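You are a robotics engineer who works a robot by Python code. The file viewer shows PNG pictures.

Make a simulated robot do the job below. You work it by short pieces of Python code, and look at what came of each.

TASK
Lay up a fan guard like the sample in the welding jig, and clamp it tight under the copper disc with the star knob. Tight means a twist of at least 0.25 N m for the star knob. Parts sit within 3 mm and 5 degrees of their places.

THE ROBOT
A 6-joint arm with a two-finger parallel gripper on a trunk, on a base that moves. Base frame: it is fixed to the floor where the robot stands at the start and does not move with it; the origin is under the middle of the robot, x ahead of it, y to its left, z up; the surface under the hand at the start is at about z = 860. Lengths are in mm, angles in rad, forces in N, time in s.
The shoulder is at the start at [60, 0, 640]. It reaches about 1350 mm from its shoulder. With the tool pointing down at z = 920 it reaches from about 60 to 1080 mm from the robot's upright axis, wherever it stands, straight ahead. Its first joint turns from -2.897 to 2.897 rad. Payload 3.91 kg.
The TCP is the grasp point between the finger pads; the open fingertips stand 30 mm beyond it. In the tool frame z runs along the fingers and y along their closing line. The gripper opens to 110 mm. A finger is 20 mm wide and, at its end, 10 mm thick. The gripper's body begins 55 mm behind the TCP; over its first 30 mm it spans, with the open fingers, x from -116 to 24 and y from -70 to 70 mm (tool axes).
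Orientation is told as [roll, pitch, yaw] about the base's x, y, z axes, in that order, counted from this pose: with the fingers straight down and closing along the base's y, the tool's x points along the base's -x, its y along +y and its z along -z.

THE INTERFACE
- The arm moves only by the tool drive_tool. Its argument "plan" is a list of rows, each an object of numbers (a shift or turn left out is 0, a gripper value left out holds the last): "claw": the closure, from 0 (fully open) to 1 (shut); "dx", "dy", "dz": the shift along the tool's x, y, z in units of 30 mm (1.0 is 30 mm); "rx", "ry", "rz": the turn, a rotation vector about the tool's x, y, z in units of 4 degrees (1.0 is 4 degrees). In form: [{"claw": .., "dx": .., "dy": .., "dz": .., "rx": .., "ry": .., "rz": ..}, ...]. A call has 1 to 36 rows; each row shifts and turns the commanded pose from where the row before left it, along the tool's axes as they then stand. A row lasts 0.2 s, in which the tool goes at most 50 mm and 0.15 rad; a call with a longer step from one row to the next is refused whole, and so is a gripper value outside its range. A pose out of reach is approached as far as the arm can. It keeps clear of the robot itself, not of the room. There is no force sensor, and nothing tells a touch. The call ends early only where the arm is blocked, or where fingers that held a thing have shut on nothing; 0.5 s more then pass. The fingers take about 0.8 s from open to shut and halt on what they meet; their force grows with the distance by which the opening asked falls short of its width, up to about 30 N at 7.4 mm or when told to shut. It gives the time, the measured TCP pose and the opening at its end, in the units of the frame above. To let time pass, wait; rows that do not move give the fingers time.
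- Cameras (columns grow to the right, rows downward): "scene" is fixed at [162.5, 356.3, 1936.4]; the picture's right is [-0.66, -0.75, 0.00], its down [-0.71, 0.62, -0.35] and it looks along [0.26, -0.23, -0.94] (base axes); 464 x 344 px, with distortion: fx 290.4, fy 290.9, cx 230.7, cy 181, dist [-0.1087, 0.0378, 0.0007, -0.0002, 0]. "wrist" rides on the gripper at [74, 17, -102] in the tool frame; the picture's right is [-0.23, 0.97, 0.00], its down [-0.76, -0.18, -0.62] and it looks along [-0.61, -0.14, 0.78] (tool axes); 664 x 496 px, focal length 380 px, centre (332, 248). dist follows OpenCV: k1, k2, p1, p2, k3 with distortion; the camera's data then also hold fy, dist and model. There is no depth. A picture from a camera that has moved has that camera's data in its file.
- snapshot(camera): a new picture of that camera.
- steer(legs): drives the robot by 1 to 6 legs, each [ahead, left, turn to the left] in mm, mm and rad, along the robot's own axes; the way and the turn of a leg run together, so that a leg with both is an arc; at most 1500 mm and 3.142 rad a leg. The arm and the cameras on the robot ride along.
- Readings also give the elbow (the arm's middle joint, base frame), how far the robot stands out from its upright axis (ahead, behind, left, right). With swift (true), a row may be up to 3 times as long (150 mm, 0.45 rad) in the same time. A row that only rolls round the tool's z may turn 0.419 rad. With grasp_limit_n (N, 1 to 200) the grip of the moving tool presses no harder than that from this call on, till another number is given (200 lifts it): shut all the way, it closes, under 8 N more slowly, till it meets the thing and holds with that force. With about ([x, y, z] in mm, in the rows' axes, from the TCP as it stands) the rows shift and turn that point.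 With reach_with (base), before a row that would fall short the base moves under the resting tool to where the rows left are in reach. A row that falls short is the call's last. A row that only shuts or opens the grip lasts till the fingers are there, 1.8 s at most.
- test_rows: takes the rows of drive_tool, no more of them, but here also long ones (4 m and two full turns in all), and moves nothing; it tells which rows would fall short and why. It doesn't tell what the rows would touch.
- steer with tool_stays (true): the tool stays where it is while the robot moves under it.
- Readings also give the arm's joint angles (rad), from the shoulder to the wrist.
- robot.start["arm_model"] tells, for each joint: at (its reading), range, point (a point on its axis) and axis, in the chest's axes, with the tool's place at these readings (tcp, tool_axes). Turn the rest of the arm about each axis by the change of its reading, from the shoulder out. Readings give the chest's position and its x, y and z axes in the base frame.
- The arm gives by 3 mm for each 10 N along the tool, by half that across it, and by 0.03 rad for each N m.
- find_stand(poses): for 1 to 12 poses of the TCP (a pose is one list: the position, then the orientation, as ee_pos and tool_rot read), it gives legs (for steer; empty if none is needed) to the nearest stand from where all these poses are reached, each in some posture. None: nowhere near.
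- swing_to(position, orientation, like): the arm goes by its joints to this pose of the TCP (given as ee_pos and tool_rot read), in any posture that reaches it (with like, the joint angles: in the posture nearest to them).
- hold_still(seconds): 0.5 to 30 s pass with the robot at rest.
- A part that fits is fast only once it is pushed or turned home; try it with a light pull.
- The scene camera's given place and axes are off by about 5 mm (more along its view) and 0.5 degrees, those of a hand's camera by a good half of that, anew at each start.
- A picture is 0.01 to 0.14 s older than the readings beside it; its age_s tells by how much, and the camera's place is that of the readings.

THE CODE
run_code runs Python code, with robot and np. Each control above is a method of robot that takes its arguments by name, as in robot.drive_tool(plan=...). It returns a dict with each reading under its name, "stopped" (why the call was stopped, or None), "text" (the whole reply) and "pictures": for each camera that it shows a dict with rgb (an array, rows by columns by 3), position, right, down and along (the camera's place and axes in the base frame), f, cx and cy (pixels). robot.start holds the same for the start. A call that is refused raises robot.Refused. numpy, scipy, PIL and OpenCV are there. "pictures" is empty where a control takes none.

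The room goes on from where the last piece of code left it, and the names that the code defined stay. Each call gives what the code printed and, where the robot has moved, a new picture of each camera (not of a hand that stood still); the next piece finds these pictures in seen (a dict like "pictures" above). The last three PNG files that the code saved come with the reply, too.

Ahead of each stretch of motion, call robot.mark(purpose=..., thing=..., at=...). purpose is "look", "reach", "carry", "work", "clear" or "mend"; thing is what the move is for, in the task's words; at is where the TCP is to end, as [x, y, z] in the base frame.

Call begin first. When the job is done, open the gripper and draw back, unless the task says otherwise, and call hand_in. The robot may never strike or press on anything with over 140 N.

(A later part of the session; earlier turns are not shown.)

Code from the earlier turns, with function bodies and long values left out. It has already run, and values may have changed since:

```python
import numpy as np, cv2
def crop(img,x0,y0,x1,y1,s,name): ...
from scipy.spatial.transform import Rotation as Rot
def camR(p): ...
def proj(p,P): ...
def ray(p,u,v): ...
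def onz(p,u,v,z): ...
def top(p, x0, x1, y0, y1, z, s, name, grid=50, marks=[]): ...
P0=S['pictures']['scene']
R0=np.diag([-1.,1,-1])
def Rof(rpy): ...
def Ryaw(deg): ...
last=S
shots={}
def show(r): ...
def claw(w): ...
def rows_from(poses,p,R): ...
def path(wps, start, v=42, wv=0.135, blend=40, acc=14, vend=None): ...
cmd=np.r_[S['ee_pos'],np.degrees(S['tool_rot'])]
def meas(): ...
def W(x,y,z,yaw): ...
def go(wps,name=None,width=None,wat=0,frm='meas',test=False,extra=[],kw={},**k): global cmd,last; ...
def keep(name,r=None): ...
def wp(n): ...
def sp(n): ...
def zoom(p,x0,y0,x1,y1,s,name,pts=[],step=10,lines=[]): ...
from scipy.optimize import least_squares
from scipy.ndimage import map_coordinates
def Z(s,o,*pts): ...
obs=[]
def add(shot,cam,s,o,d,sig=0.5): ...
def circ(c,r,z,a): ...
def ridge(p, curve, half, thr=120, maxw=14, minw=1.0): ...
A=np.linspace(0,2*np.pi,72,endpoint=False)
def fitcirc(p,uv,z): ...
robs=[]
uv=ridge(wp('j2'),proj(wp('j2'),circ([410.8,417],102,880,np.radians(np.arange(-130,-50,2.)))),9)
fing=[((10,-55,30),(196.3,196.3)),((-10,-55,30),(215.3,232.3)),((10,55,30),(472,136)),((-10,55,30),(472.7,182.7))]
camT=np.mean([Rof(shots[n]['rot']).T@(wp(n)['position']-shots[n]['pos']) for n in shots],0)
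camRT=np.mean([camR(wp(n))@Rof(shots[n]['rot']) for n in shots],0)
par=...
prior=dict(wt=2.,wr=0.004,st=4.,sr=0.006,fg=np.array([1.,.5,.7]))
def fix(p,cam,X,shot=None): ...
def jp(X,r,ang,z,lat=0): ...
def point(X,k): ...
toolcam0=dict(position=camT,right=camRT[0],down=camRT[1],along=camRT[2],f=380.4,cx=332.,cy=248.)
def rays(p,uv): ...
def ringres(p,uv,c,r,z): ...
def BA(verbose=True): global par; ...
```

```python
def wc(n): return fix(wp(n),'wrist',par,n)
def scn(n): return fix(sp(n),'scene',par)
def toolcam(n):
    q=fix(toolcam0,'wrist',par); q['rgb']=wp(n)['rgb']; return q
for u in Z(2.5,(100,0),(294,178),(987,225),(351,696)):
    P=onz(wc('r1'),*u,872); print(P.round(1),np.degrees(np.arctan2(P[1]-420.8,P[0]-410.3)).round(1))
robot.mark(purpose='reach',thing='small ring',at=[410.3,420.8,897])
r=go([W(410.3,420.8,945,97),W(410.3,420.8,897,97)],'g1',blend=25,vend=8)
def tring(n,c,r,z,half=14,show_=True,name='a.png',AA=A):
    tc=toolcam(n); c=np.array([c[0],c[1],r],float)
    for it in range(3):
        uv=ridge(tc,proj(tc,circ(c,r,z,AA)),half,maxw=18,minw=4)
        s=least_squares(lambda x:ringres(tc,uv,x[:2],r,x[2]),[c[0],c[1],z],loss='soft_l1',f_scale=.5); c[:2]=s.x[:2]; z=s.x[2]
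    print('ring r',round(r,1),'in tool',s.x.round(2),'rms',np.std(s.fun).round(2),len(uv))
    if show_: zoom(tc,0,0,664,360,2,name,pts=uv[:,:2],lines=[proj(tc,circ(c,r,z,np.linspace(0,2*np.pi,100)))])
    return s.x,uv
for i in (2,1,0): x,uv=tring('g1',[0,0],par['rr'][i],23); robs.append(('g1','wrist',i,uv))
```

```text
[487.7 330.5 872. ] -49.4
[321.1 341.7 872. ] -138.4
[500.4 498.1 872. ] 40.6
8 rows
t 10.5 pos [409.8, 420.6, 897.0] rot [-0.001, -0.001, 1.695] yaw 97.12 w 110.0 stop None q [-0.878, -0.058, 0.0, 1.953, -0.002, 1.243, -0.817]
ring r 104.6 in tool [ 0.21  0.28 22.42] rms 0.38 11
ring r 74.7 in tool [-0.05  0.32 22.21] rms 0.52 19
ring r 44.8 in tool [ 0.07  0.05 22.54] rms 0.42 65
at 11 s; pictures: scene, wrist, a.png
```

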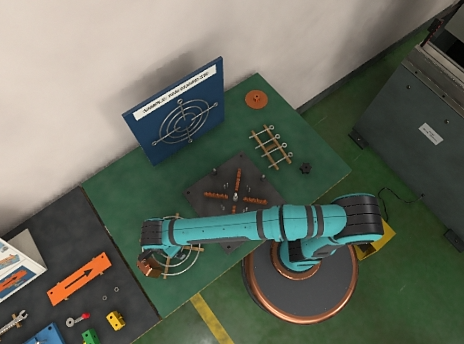

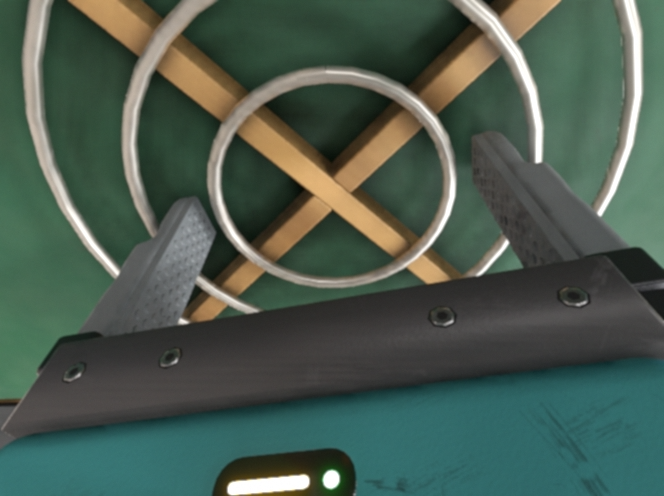

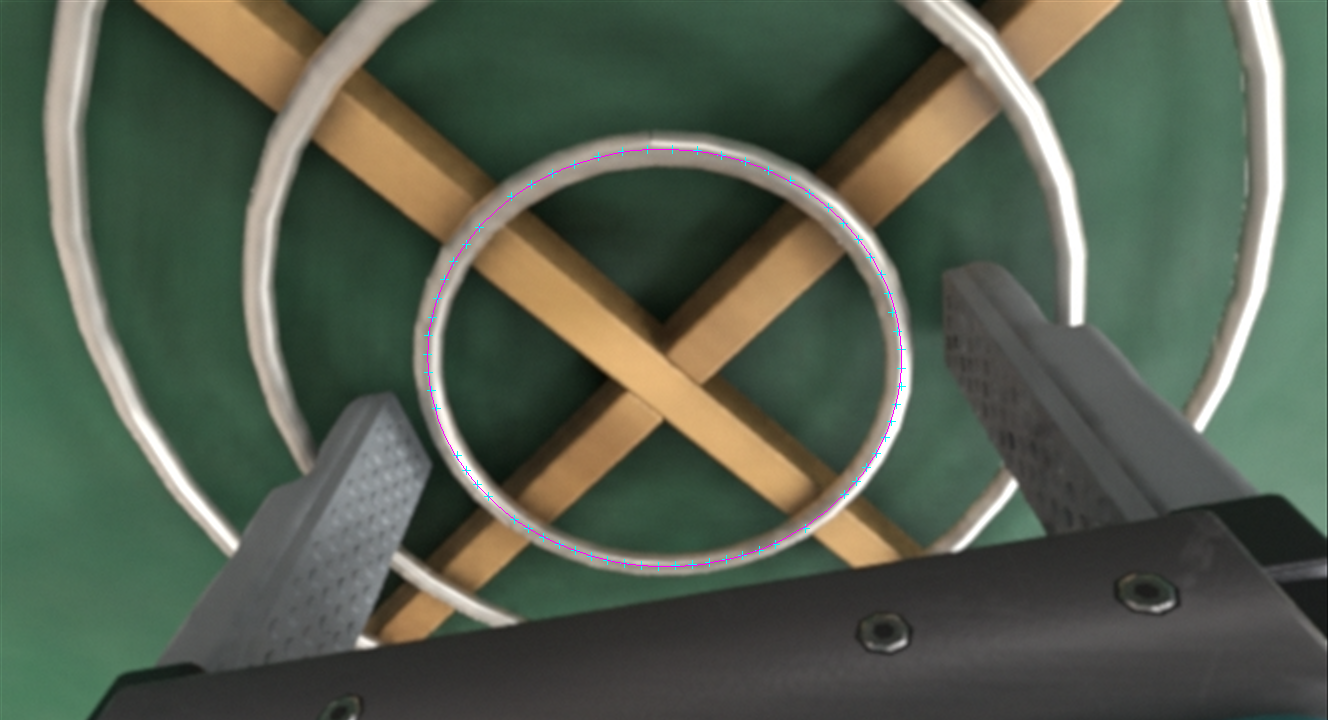

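```python
def grip(width,name=None,**kw):
    global last
    last=robot.drive_tool(plan=[dict(claw=claw(width))],**kw); show(last)
    if name: keep(name)
    return last
grip(0)
assert 88<last['gripper_width']<98
robot.mark(purpose='carry',thing='small ring',at=[387.3,129.1,911])
r=go([W(410,420.6,995,97),W(387.3,129.1,1000,107.7),W(387.3,129.1,938,107.7)],'p1',blend=35,vend=9)
x,uv=tring('p1',[0,0],par['rr'][0],23)
```

```text
t 11.6 pos [409.7, 420.2, 896.9] rot [0.0, 0.001, 1.695] yaw 97.12 w 93.7 stop None q [-0.878, -0.058, 0.0, 1.953, 0.0, 1.246, -0.819]
14 rows
t 14.8 pos [386.9, 128.3, 938.1] rot [0.002, -0.003, 1.872] yaw 107.26 w 93.7 stop None q [-0.374, -0.412, 0.0, 2.171, 0.002, 1.382, -1.501]
ring r 44.8 in tool [ 2.000e-02 -2.900e-01  2.241e+01] rms 0.82 35
at 15 s; pictures: scene, wrist, a.png
```

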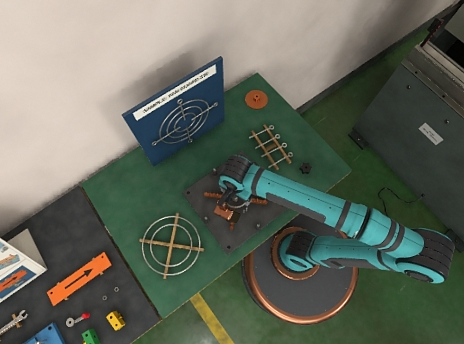

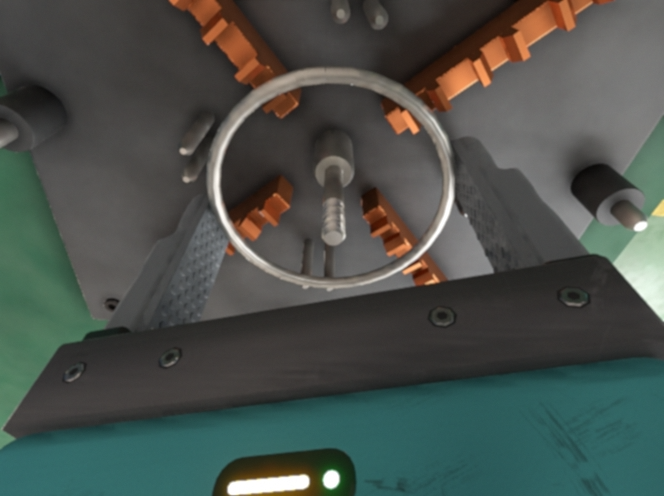

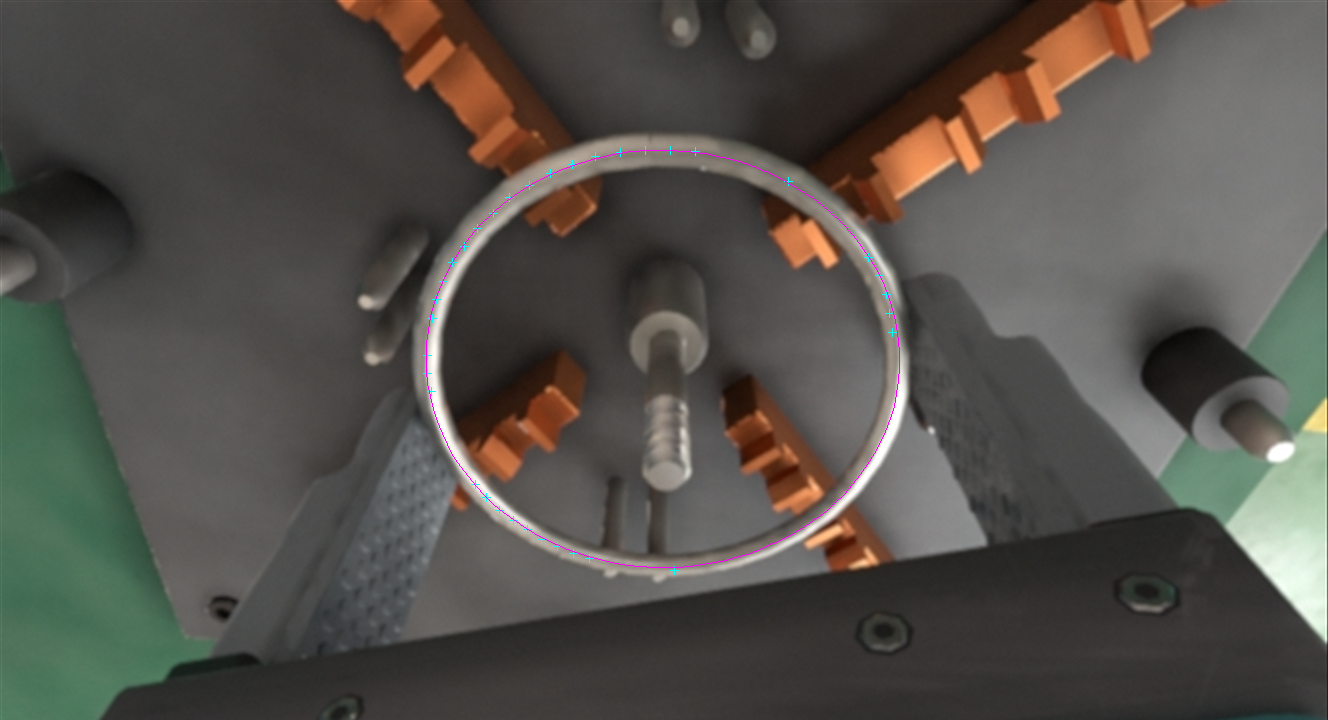

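```python
add('p1','wrist',2,(0,0),{('stud',):(666,474),('collar',):(668,343),('post',2):(1280,451),('seat',2):(1241,414),('pin',0,-1):(366,301),('pin',0,1):(371,358),('pin',3,1):(680,27),('pin',3,-1):(760,42),('screw',0):(224,608),('pin',1,-1):(611,571),('pin',1,1):(659,576)})
BA()
def boxlines(p,ang,r0,r1,hw,z0,z1):
    L=[]
    for z in (z0,z1): L.append(proj(p,[jp(par,r,ang,z,l) for r,l in((r0,-hw),(r1,-hw),(r1,hw),(r0,hw),(r0,-hw))]))
    return L
def combs(p,zc=886): 
    L=[]
    for k in range(4): L+=boxlines(p,45+90*k,30,120,5,zc,zc)
    return L
zoom(wp('p1'),370,0,620,150,5,'a.png',lines=combs(wc('p1')))
zoom(wp('j1'),380,90,490,205,9,'b.png',lines=combs(wc('j1')))
zoom(wp('j2'),240,0,490,215,5,'c.png',lines=combs(wc('j2')))
```

```text
wt [ 2.39  0.79 -0.99] +- [0.34 0.52 1.21]
wr [-0.0026  0.0094  0.0012] +- [0.0015 0.0018 0.0017]
st [ 2.01 -0.45 -1.97] +- [3.35 3.33 2.42]
sr [ 0.0052 -0.0043  0.0013] +- [0.003  0.0031 0.0021]
jig [387.12 128.97  -4.03] +- [0.43 0.73 0.12]
post [135.05 904.95] +- [0.41 1.39]
seat [890.02] +- [1.42]
pin [ 59.7    6.29 902.95] +- [0.2  0.07 1.38]
stud [939.42] +- [1.34]
collar [892.29] +- [1.45]
screw [184.34 867.46] +- [0.58 1.5 ]
rc [410.24 421.33 410.09 421.52 410.17 421.66] +- [0.51 0.92 0.51 0.93 0.52 0.93]
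rr [ 44.89  74.89 104.85] +- [0.14 0.22 0.3 ]
rz [873.99] +- [1.36]
fg [-0.39 -0.2   0.21] +- [0.24 0.42 0.68]
pt_eye1 [ 524.33 -196.35  868.74] +- [1.56 1.21 4.82]
pt_hub [ 675.59 -251.21  880.3 ] +- [3.04 1.43 5.57]
nt_j1 [ 0.19 -0.17 -0.18] +- [0.48 0.51 0.48]
nt_j2 [-0.3  -0.36 -0.1 ] +- [0.44 0.44 0.43]
nt_r1 [-0.39  0.44  0.2 ] +- [0.47 0.44 0.46]
nt_start [-0.08 -0.02 -0.02] +- [0.59 0.6  0.6 ]
nt_p1 [0.62 0.58 0.07] +- [0.43 0.41 0.44]
nt_g1 [ 0.03 -0.4  -0.02] +- [0.47 0.49 0.43]
rms 0.7045287808083724 [('j1', 'wrist', ('seat', 3), array([0.2, 2.3])), ('p1', 'wrist', ('pin', 1, -1), array([-2.2,  0.7]))]
at 15 s; pictures: a.png, b.png, c.png
```

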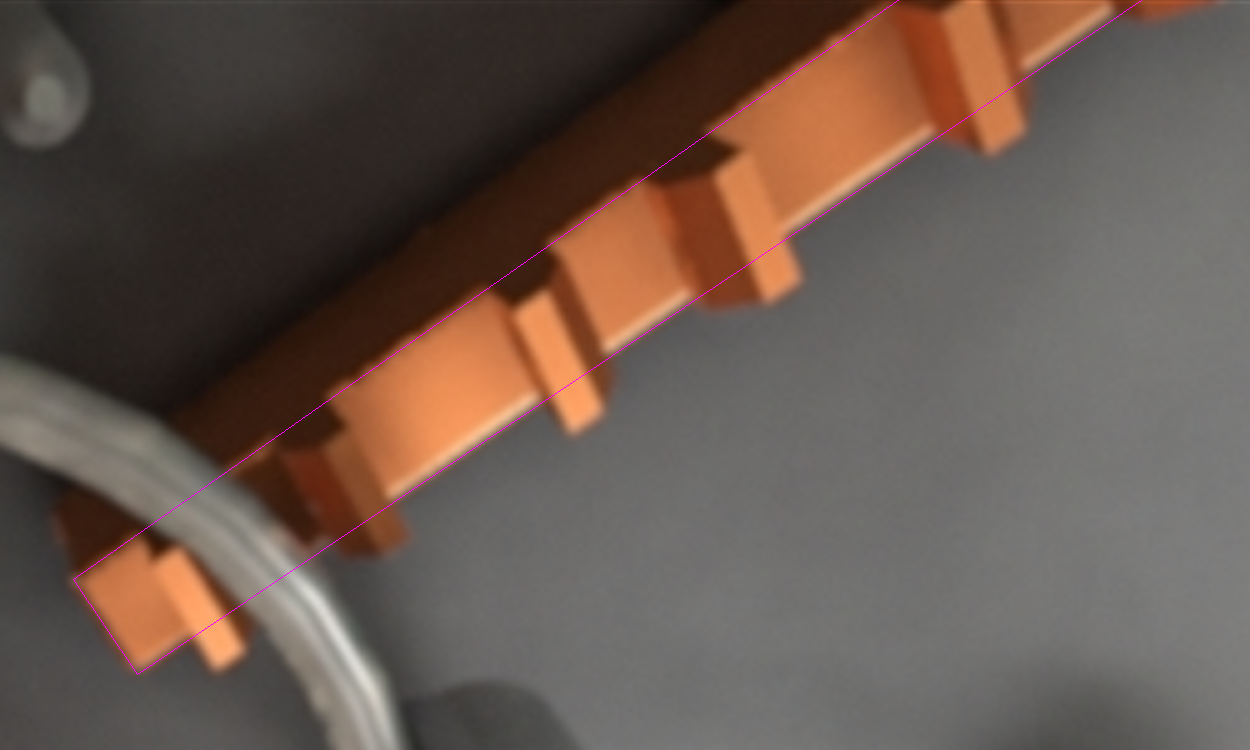

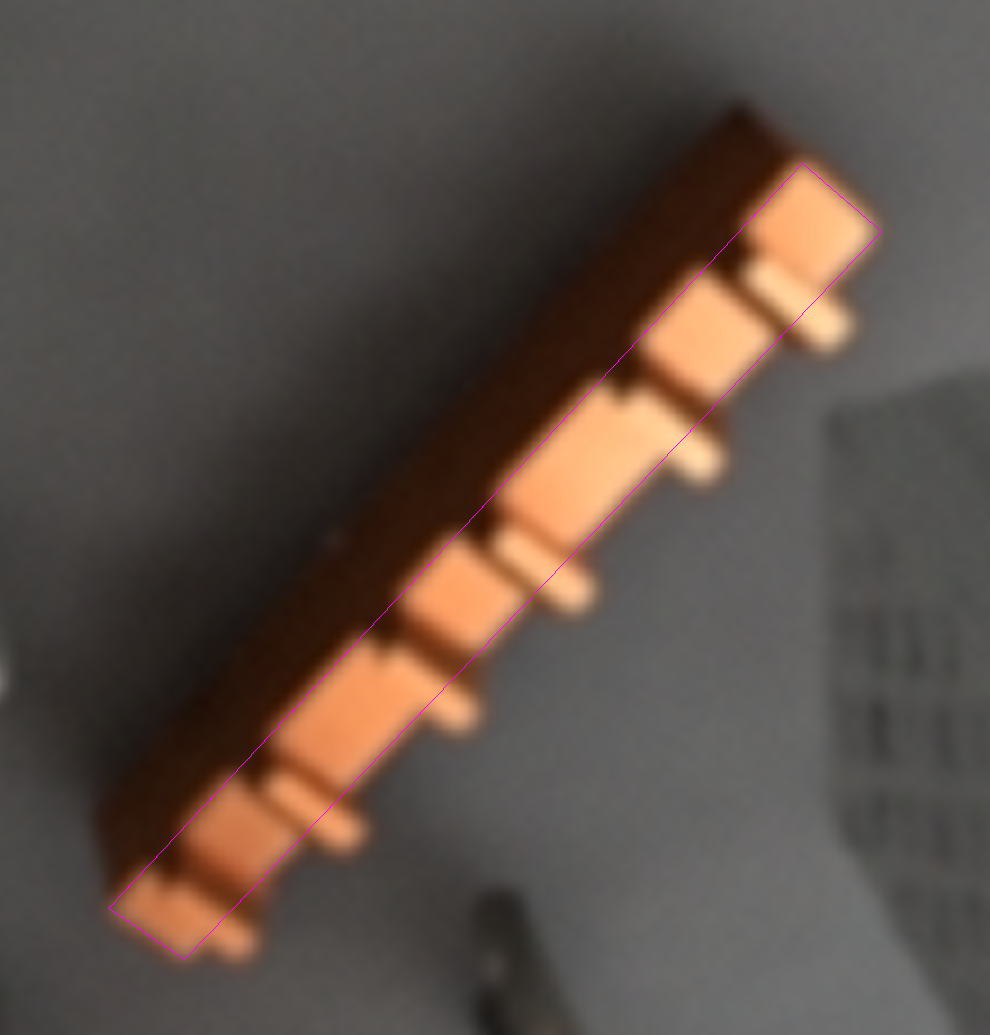

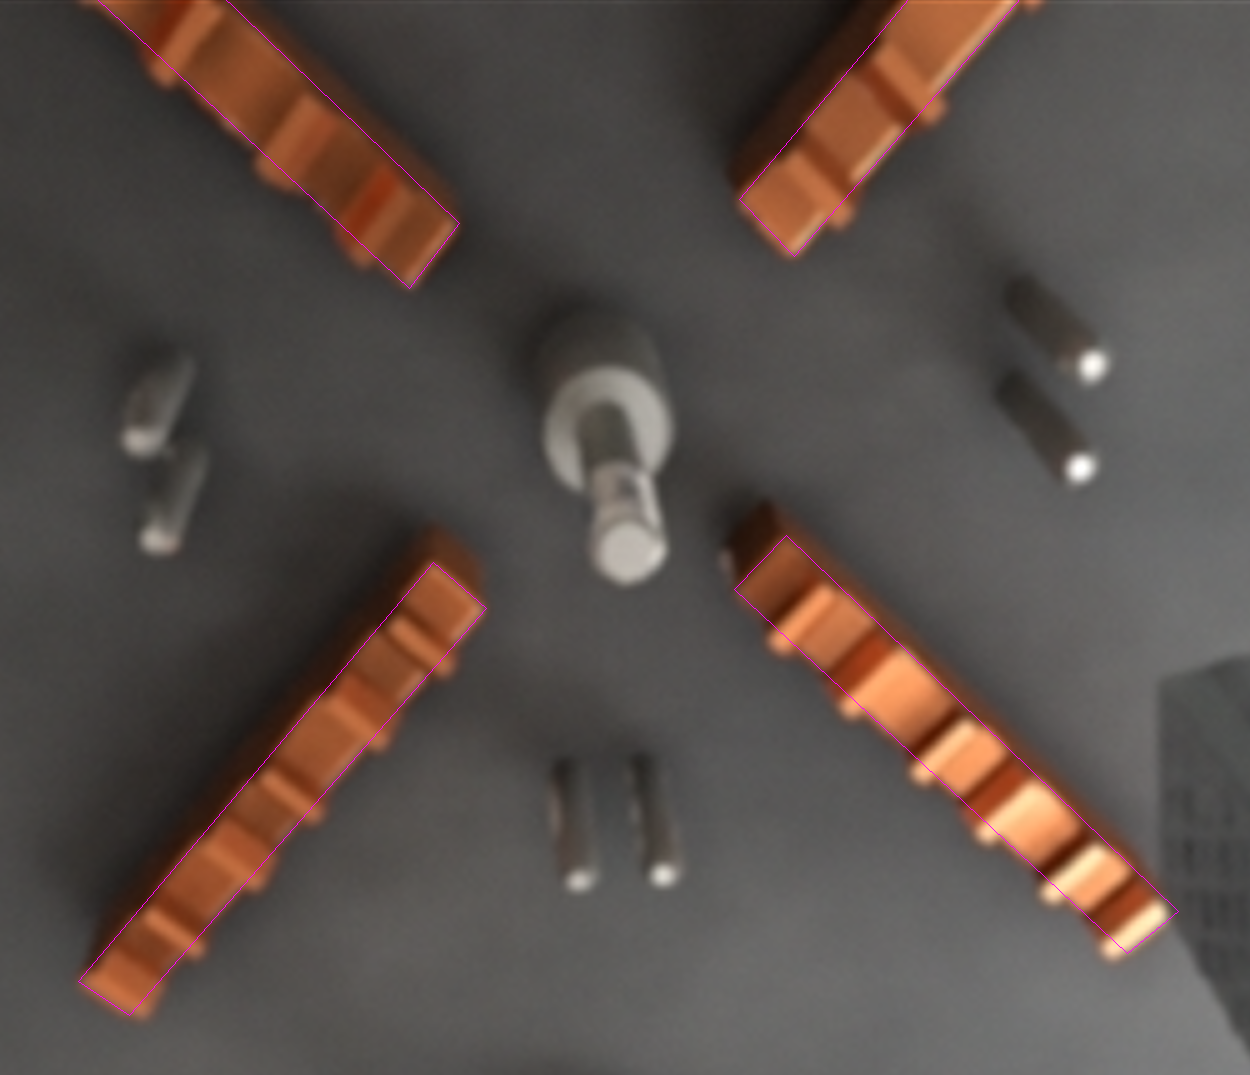

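```python
def vtool(n):
    w=wc(n); t=toolcam(n); R=camR(w).T@camR(t); p=w['position']-R@t['position']
    e=np.degrees(Rot.from_matrix(R@R0).as_euler('xyz')); e[2]+=360*np.round((cmd[5]-e[2])/360)
    return np.r_[p,e]
print(vtool('p1').round(2),meas().round(2),cmd, vtool('g1').round(2))
cmd=vtool('p1')
r=go([W(387.1,129.0,910.6,107.7)],'p1b',frm='cmd',acc=8,vend=4)
x,uv=tring('p1b',[0,0],par['rr'][0],23)
```

```text
[ 3.8764e+02  1.2883e+02  9.3764e+02  1.0000e-01 -1.6000e-01  1.0736e+02] [ 3.8690e+02  1.2830e+02  9.3810e+02  1.1000e-01 -1.7000e-01  1.0726e+02] [387.3 129.1 938.    0.    0.  107.7] [ 4.1029e+02  4.2137e+02  8.9652e+02 -5.0000e-02 -1.0000e-01  9.7120e+01]
5 rows
t 15.9 pos [386.3, 128.6, 912.4] rot [0.001, -0.006, 1.884] yaw 107.95 w 93.7 stop None q [-0.374, -0.405, 0.0, 2.215, 0.003, 1.333, -1.51]
ring r 44.9 in tool [ 0.   -0.18 22.3 ] rms 0.89 42
at 16 s; pictures: scene, wrist, a.png
```

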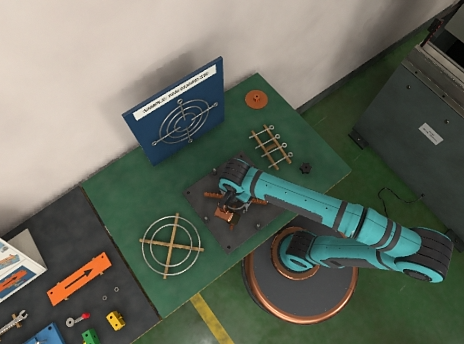

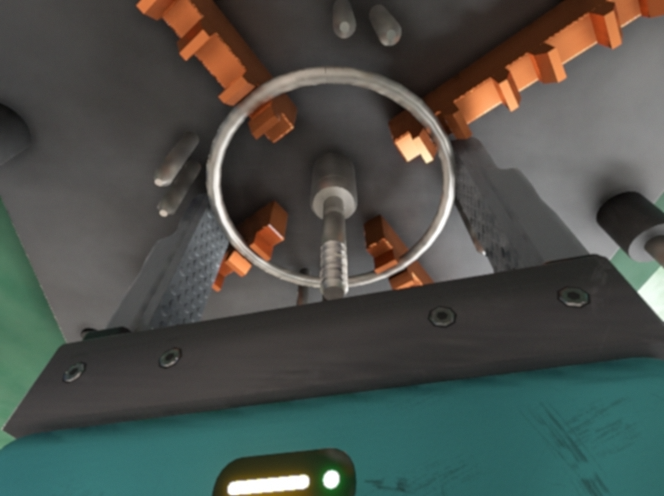

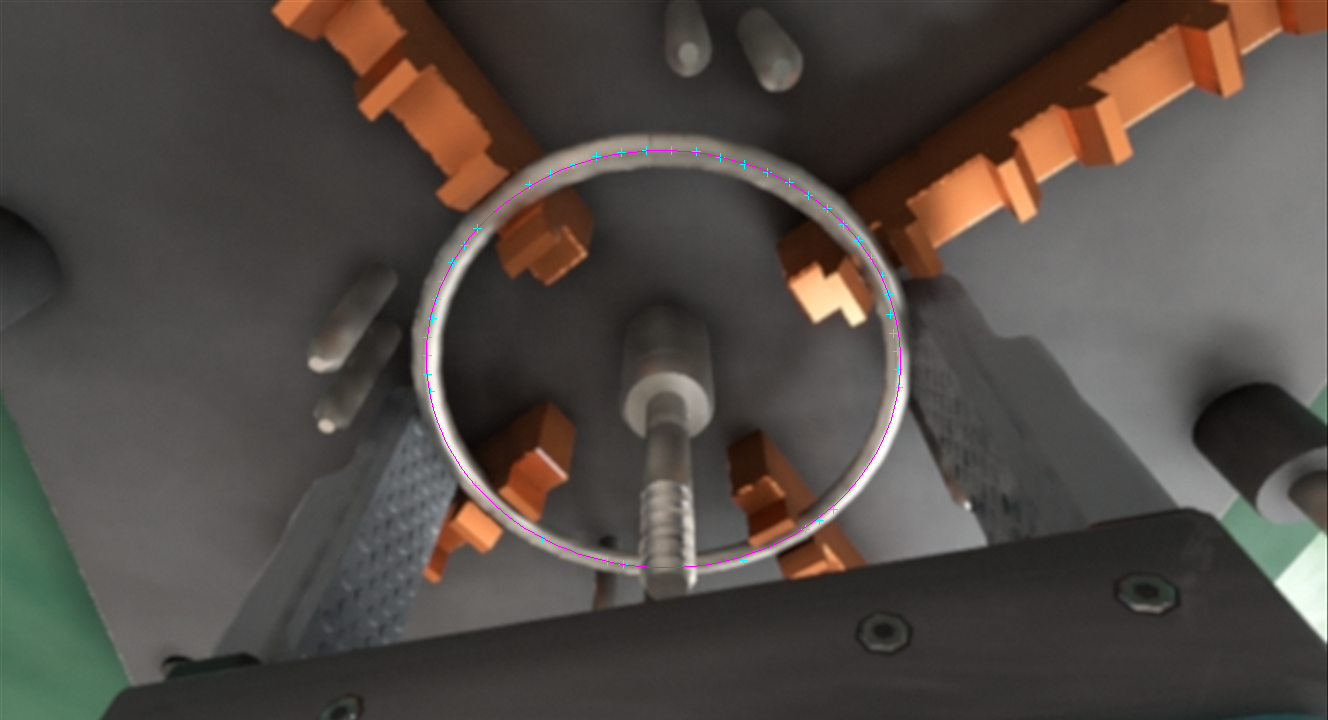

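```python
np.set_printoptions(suppress=True,linewidth=160)
add('p1b','wrist',2,(0,0),{('collar',):(668,408),('pin',0,-1):(317,363),('pin',0,1):(325,425),('pin',3,1):(688,52),('pin',3,-1):(786,69)})
BA(False)
print(vtool('p1b').round(2),vtool('p1').round(2),par['nt_p1b'],par['jig'],par['seat'])
def ctool(n):
    w=wp(n); R=Rof(shots[n]['rot']); return w['position']-R@np.array([74,17,-102])
for n in shots: print(n,shots[n]['pos'],ctool(n).round(1),vtool(n).round(1))
r=robot.snapshot(camera='wrist'); print(r['text'])
```

```text
[387.94 129.03 911.12   0.08  -0.18 107.9 ] [387.76 128.53 937.89   0.1   -0.15 107.35] [-0.27009124  0.99944141 -0.48713232] [387.2420649  128.6856841   -4.02832744] [890.26792317]
start [ 518.  -292.5 1231.9] [ 518.  -292.7 1232.8] [ 518.4 -292.2 1231.9    0.     0.    -0.1]
j1 [ 397.     0.9 1079.2] [ 397.7    1.2 1081.3] [ 397.3    1.3 1080.2    0.2    0.    90. ]
j2 [ 406.1  131.7 1051.8] [ 406.7  130.5 1052.5] [ 406.   130.4 1051.6    0.1    0.1   94.9]
r1 [ 418.2  349.6 1010.1] [ 419.2  348.7 1010.1] [ 418.3  349.4 1009.4   -0.2    0.   103. ]
g1 [409.8 420.6 897. ] [410.9 421.2 897.4] [410.3 421.2 896.5  -0.   -0.1  97.1]
p1 [386.9 128.3 938.1] [387.8 127.9 938.5] [387.8 128.5 937.9   0.1  -0.2 107.4]
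p1b [386.3 128.6 912.4] [388.8 128.  912.7] [387.9 129.  911.1   0.1  -0.2 107.9]
taken
at 16 s; pictures: none, as the robot has not moved
```

```python
robot.mark(purpose='clear',thing='small ring',at=[387,129,990])
grip(102,'p1c')
def pol(c,r,a): return np.array(c[:2])+r*np.array([np.cos(np.radians(a)),np.sin(np.radians(a))])
g=pol(par['rc'][2:4],74.8,194); print(g)
robot.mark(purpose='reach',thing='middle ring',at=[*g,895.5])
cmd=vtool('p1b')
r=go([W(387.5,129,1000,107.7),W(*g,975,104),W(*g,918,104)],'g2a',frm='cmd',width=17,wat=0.3,blend=35,vend=9)
def tring(n,c,r,z,half=14,show_=True,name='a.png',AA=A,tilt=False,fixz=False):
    tc=toolcam(n); x=np.array([c[0],c[1],z,0,0],float)
    def curve(x,a):
        P=circ([0,0],r,0,a)@Rot.from_rotvec([x[3],x[4],0]).as_matrix().T+x[:3]; return P
    def res(x,uv):
        Rr=Rot.from_rotvec([x[3],x[4],0]).as_matrix(); q=dict(tc); q['position']=Rr.T@(tc['position']-x[:3]); q['right'],q['down'],q['along']=camR(tc)@Rr
        return np.r_[ringres(q,uv,[0,0],r,0),x[3:]*(1 if tilt else 1e5)]
    for it in range(3):
        uv=ridge(tc,proj(tc,curve(x,AA)),half,maxw=20,minw=4)
        uv=uv[uv[:,1]<335-(uv[:,0]-70)*0.155]
        s=least_squares(res,x,args=(uv,),loss='soft_l1',f_scale=.5); x=s.x
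    print('ring r',round(r,1),'in tool',x[:3].round(2),'tilt',np.degrees(x[3:]).round(2),'rms',np.std(s.fun).round(2),len(uv))
    if show_: zoom(tc,0,0,664,360,2,name,pts=uv[:,:2],lines=[proj(tc,curve(x,np.linspace(0,2*np.pi,100)))])
    return x,uv
x,uv=tring('g2a',[0,-75],par['rr'][1],44)
zoom(wp('p1c'),100,0,560,330,2,'b.png')
```

```text
t 16.5 pos [387.7, 129.3, 910.6] rot [0.0, 0.006, 1.881] yaw 107.77 w 101.8 stop None q [-0.377, -0.405, 0.0, 2.218, -0.005, 1.326, -1.503]
[337.56441244 403.36777253]
14 rows
t 19.8 pos [336.3, 403.5, 916.3] rot [-0.002, 0.005, 1.818] yaw 104.16 w 16.8 stop None q [-0.972, -0.162, 0.0, 2.016, -0.007, 1.288, -0.845]
ring r 74.9 in tool [ -0.09 -74.73  42.94] tilt [ 0. -0.] rms 0.42 45
at 20 s; pictures: scene, wrist, a.png, b.png
```

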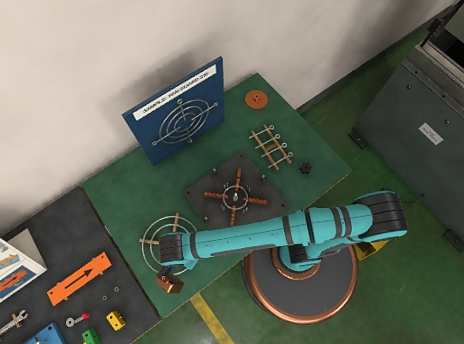

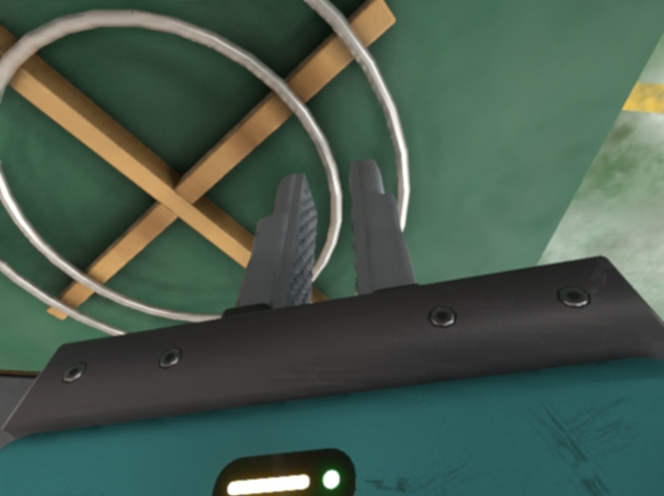

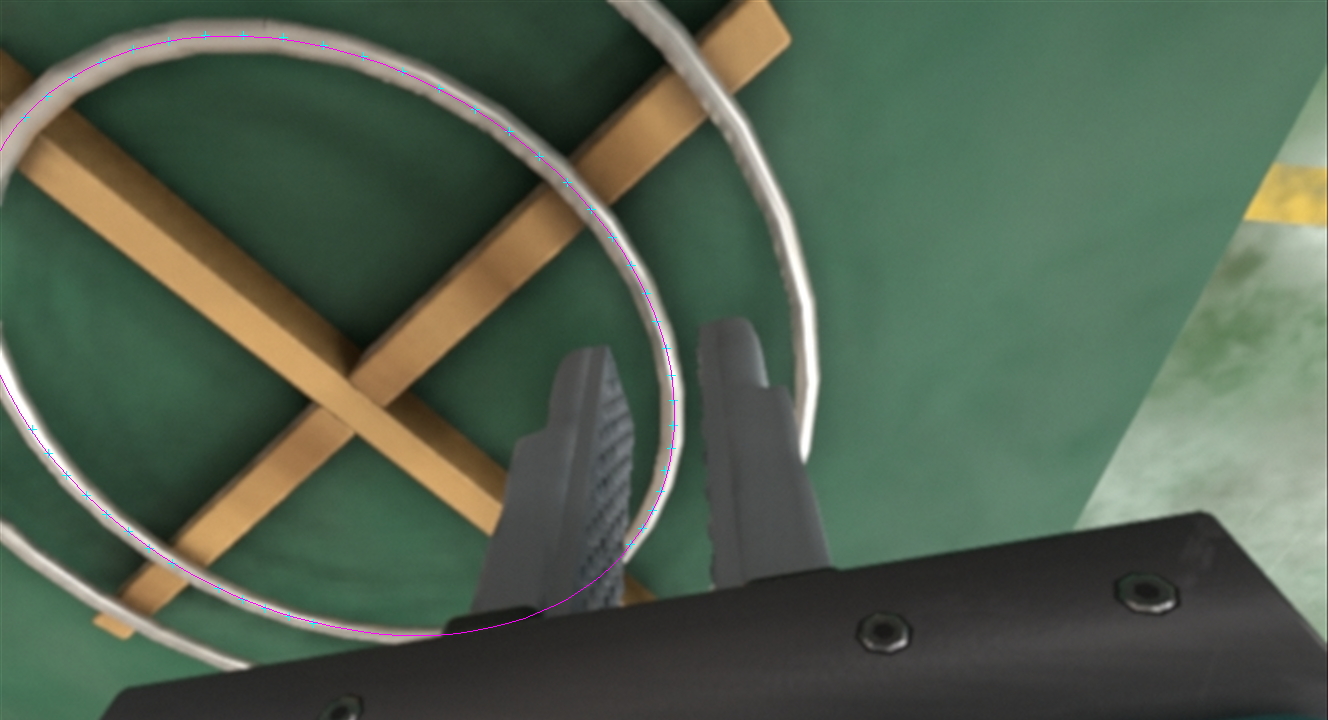

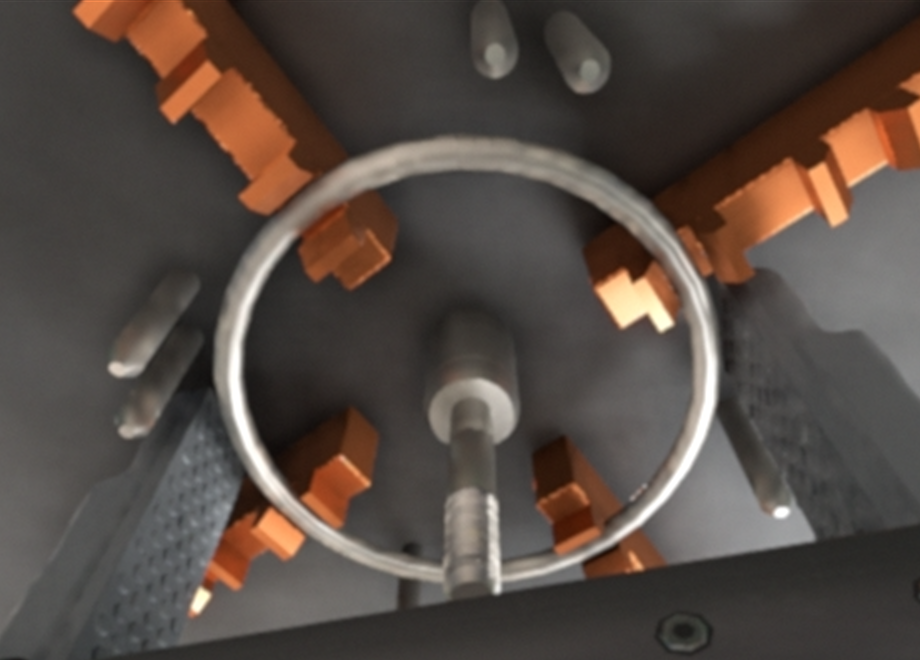

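```python
robs.append(('g2a','wrist',1,uv))
def rel(dx=0,dy=0,dz=0,dyaw=0): 
    return list(cmd+np.array([dx,dy,dz,0,0,dyaw]))
r=go([rel(dz=-21.5)],frm='cmd',acc=8,vend=6)
grip(0,'g2b')
x,uv=tring('g2b',[0,-75],par['rr'][1],21.5,tilt=True,show_=False)
robot.mark(purpose='carry',thing='middle ring',at=[317,103,909.5])
r=go([rel(dz=50)],'g2c',frm='cmd',acc=9)
x,uv=tring('g2c',[0,-75],par['rr'][1],22,tilt=True)
```

```text
4 rows
t 21.1 pos [337.4, 403.6, 895.7] rot [-0.002, 0.005, 1.818] yaw 104.16 w 16.8 stop None q [-0.972, -0.154, 0.0, 2.051, -0.007, 1.246, -0.845]
t 21.6 pos [338.3, 404.1, 896.1] rot [0.0, 0.008, 1.818] yaw 104.16 w 4.6 stop None q [-0.97, -0.154, 0.0, 2.049, -0.005, 1.248, -0.845]
ring r 74.9 in tool [ -1.8  -74.28  21.11] tilt [-0.17 -0.56] rms 0.31 23
5 rows
t 23.0 pos [337.6, 404.4, 944.4] rot [0.0, 0.008, 1.818] yaw 104.16 w 4.8 stop None q [-0.974, -0.168, 0.0, 1.97, -0.005, 1.342, -0.845]
ring r 74.9 in tool [  0.14 -61.84   4.71] tilt [-20.67 -15.08] rms 1.68 21
at 23 s; pictures: scene, wrist, a.png
```

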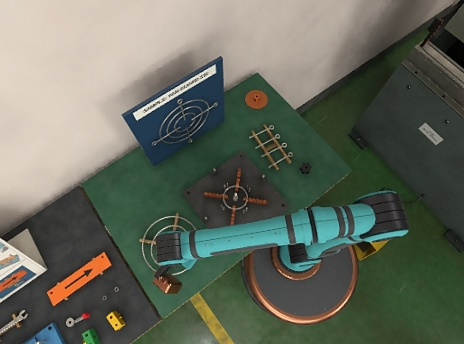

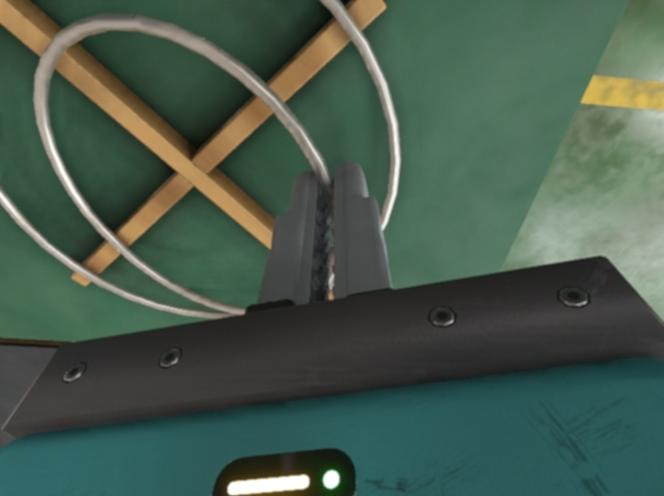

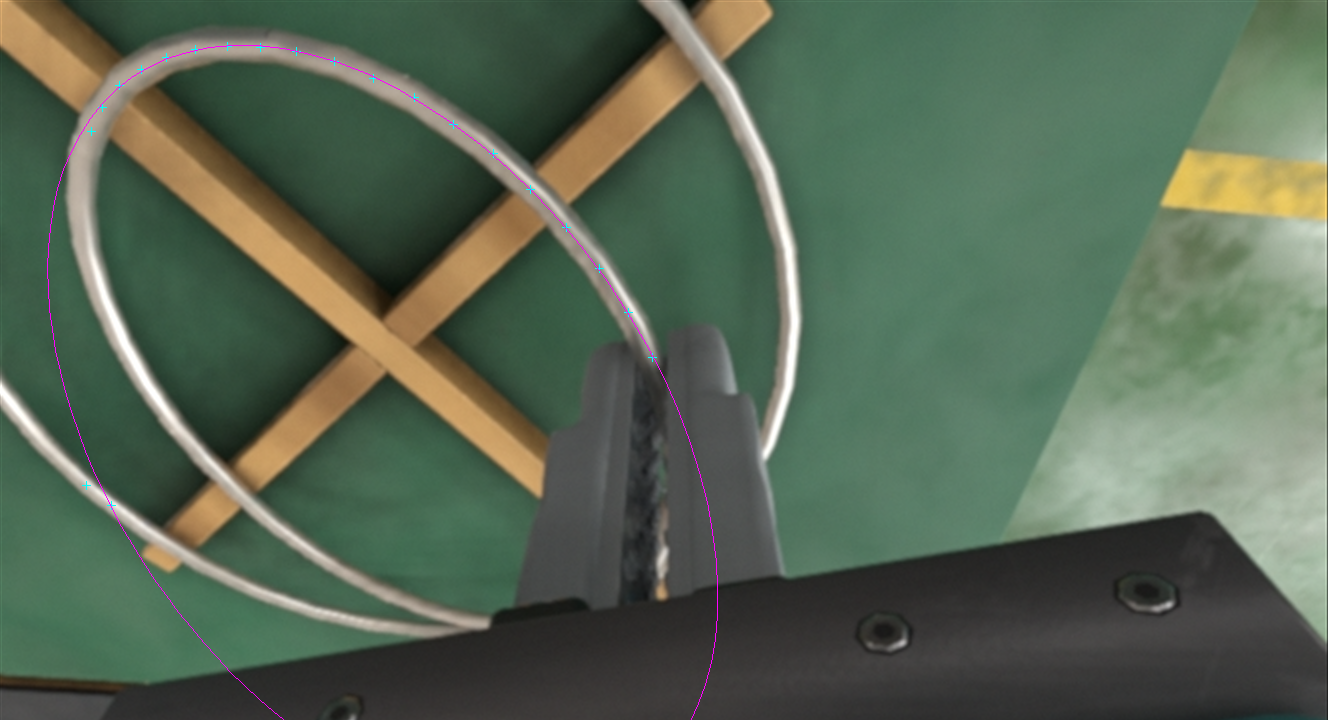

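```python
def fit3(tc,uv,r,x0):
    def res(x):
        Rr=Rot.from_rotvec([x[3],x[4],0]).as_matrix(); q=dict(tc); q['position']=Rr.T@(tc['position']-x[:3]); q['right'],q['down'],q['along']=camR(tc)@Rr
        return ringres(q,uv,[0,0],r,0)
    s=least_squares(res,x0); print(s.x[:3].round(1),np.degrees(s.x[3:]).round(1),np.std(s.fun)); return s.x
uv=np.array(Z(2,(0,0),(652,358),(599,268),(531,189),(415,97),(296,51),(167,56),(103,107),(81,200),(100,295),(160,400),(240,492),(330,560),(430,610),(485,622)))
x=fit3(toolcam('g2c'),uv,74.9,[0,-70,47,-.3,0])
P=circ([0,0],74.9,0,A)@Rot.from_rotvec([x[3],x[4],0]).as_matrix().T+x[:3]
print(P[P[:,2].argmax()],P[P[:,1].argmax()])
x2,_=tring('g2c',[0,-75],par['rr'][2],71)
zoom(wp('g2b'),0,0,664,360,2,'b.png')
zoom(wp('g2c'),240,130,420,320,5,'c.png')
```

```text
[ -2.1 -70.1  47.1] [-19.5  -0.3] 0.48255800526539916
[  -2.13550447 -140.7334313    72.13492947] [-2.00852338  0.4753615  22.13392235]
ring r 104.9 in tool [  0.89 -74.85  70.26] tilt [ 0. -0.] rms 1.85 26
at 23 s; pictures: a.png, b.png, c.png
```

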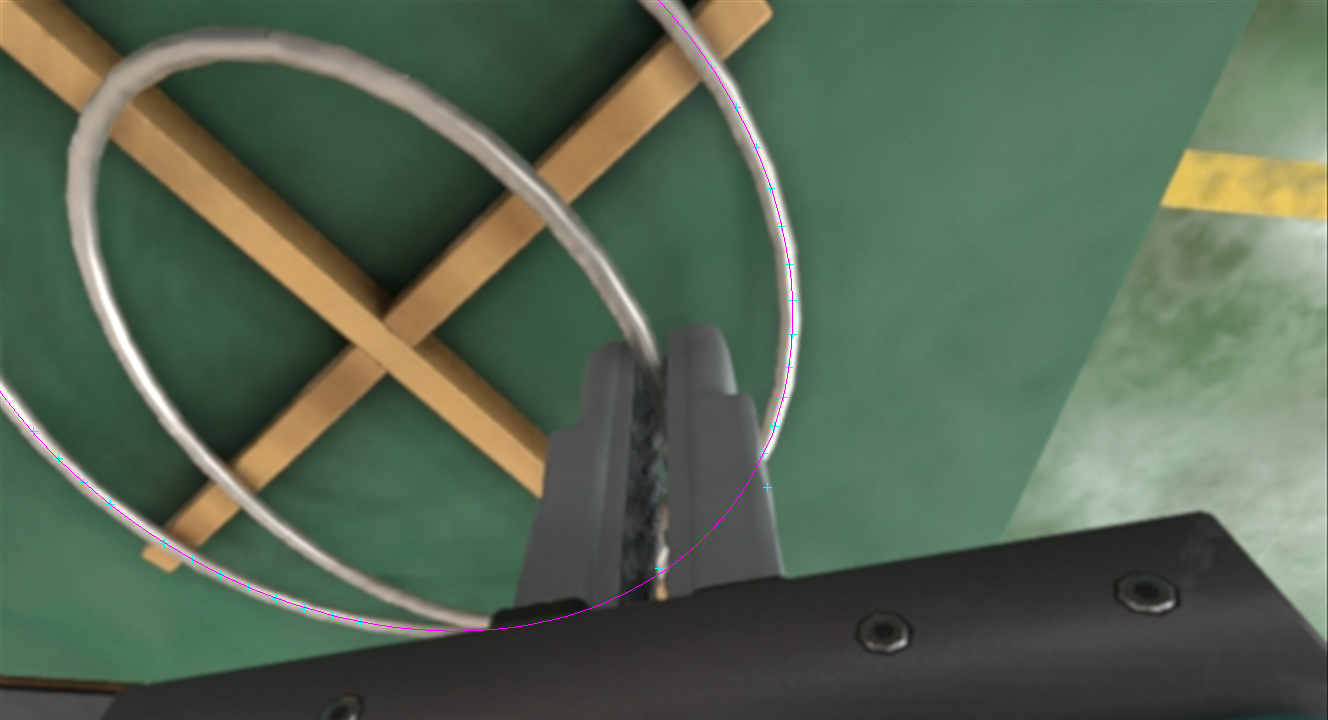

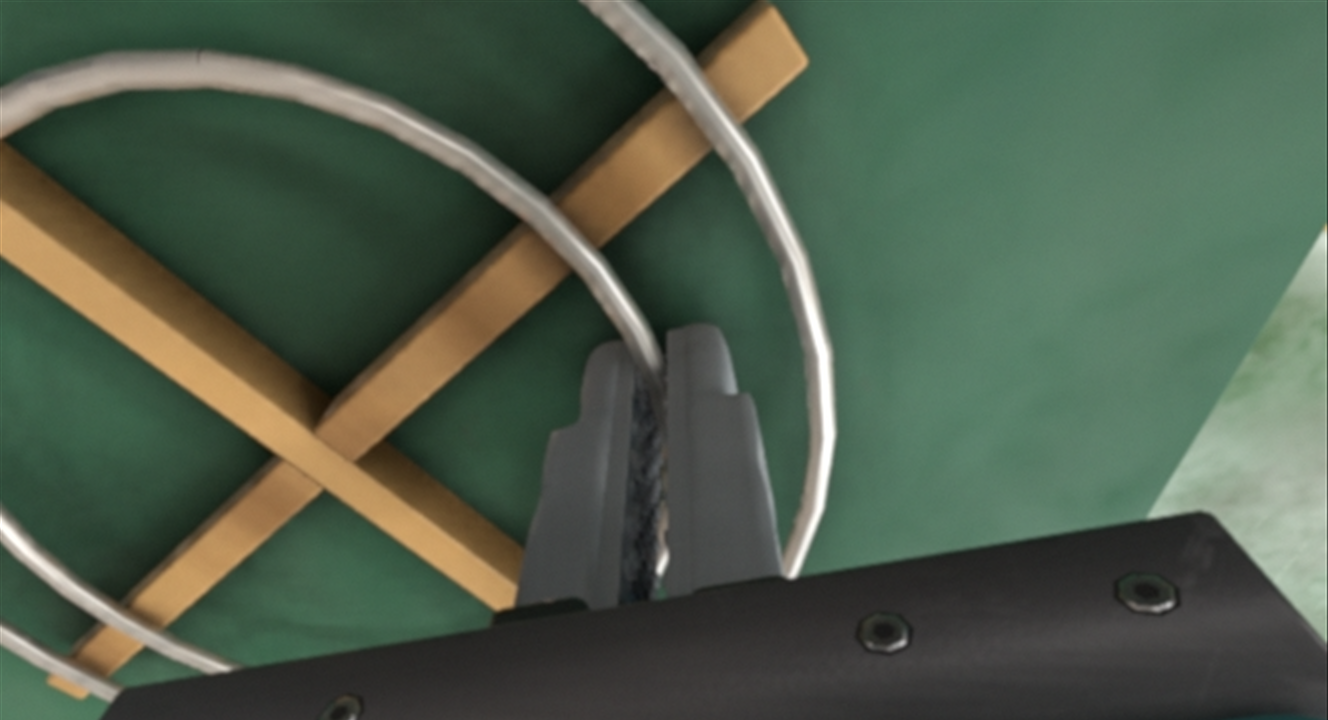

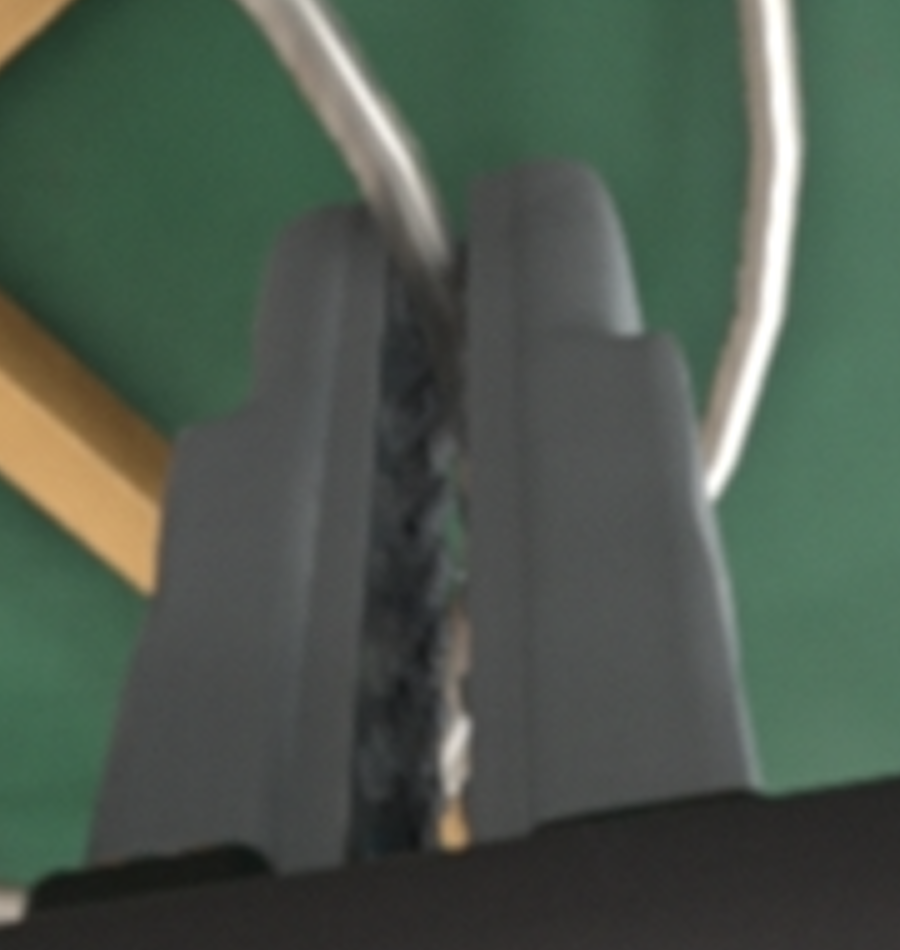

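```python
def oncomb(p,u,ang,lat):
    a=np.radians(par['jig'][2]+ang); e=np.array([np.cos(a),np.sin(a),0]); n=np.array([-np.sin(a),np.cos(a),0]); c=np.r_[par['jig'][:2],0]
    d=ray(p,*u); o=p['position']; t=(lat-(o-c)@n)/(d@n); P=o+t*d; return round((P-c)@e,1),round(P[2],1)
print([oncomb(wc('p1'),u,225,-5) for u in Z(5,(370,0),(540,395),(573,435),(605,410),(607,352),(692,295),(768,305),(803,280),(785,228))])
print([oncomb(wc('p1'),u,225,5) for u in Z(5,(370,0),(490,290),(515,308),(548,288),(553,245),(645,182),(714,170),(748,148),(712,130))])
print(robot.snapshot(camera='wrist').get('clock'))
e=np.array([np.cos(np.radians(14)),np.sin(np.radians(14))]); L=143; f0=np.radians(19.5)
wps=[]
for f in np.radians([30,42,54,66]):
    d=L*(np.cos(f0)-np.cos(f)); wps.append(rel(*(e*d),L*(np.sin(f)-np.sin(f0))))
wps.append(rel(*(e*105),125))
print(np.round(wps,1))
r=go(wps,'g2d',frm='cmd',v=24,acc=8,blend=20)
print(robot.snapshot(camera='wrist').get('clock'))
zoom(wp('g2d'),100,0,560,330,2.5,'a.png')
```

```text
[(np.float64(66.4), np.float64(884.8)), (np.float64(66.0), np.float64(894.6)), (np.float64(68.6), np.float64(894.0)), (np.float64(71.8), np.float64(885.2)), (np.float64(78.4), np.float64(885.2)), (np.float64(80.6), np.float64(894.4)), (np.float64(83.2), np.float64(894.1)), (np.float64(85.7), np.float64(884.5))]
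[(np.float64(66.2), np.float64(886.8)), (np.float64(66.4), np.float64(892.9)), (np.float64(68.8), np.float64(893.3)), (np.float64(71.2), np.float64(886.7)), (np.float64(78.1), np.float64(887.0)), (np.float64(81.0), np.float64(892.9)), (np.float64(83.3), np.float64(893.2)), (np.float64(83.4), np.float64(886.2))]
None
[[ 348.2  406.   970.3    0.     0.   104. ]
 [ 365.2  410.3  994.5    0.     0.   104. ]
 [ 386.8  415.6 1014.5    0.     0.   104. ]
 [ 411.9  421.9 1029.4    0.     0.   104. ]
 [ 439.4  428.8 1071.5    0.     0.   104. ]]
10 rows
t 25.9 pos [437.8, 428.7, 1070.8] rot [0.0, 0.008, 1.818] yaw 104.16 w 4.4 stop None q [-0.852, -0.04, 0.0, 1.616, -0.005, 1.569, -0.967]
None
at 26 s; pictures: scene, wrist, a.png
```

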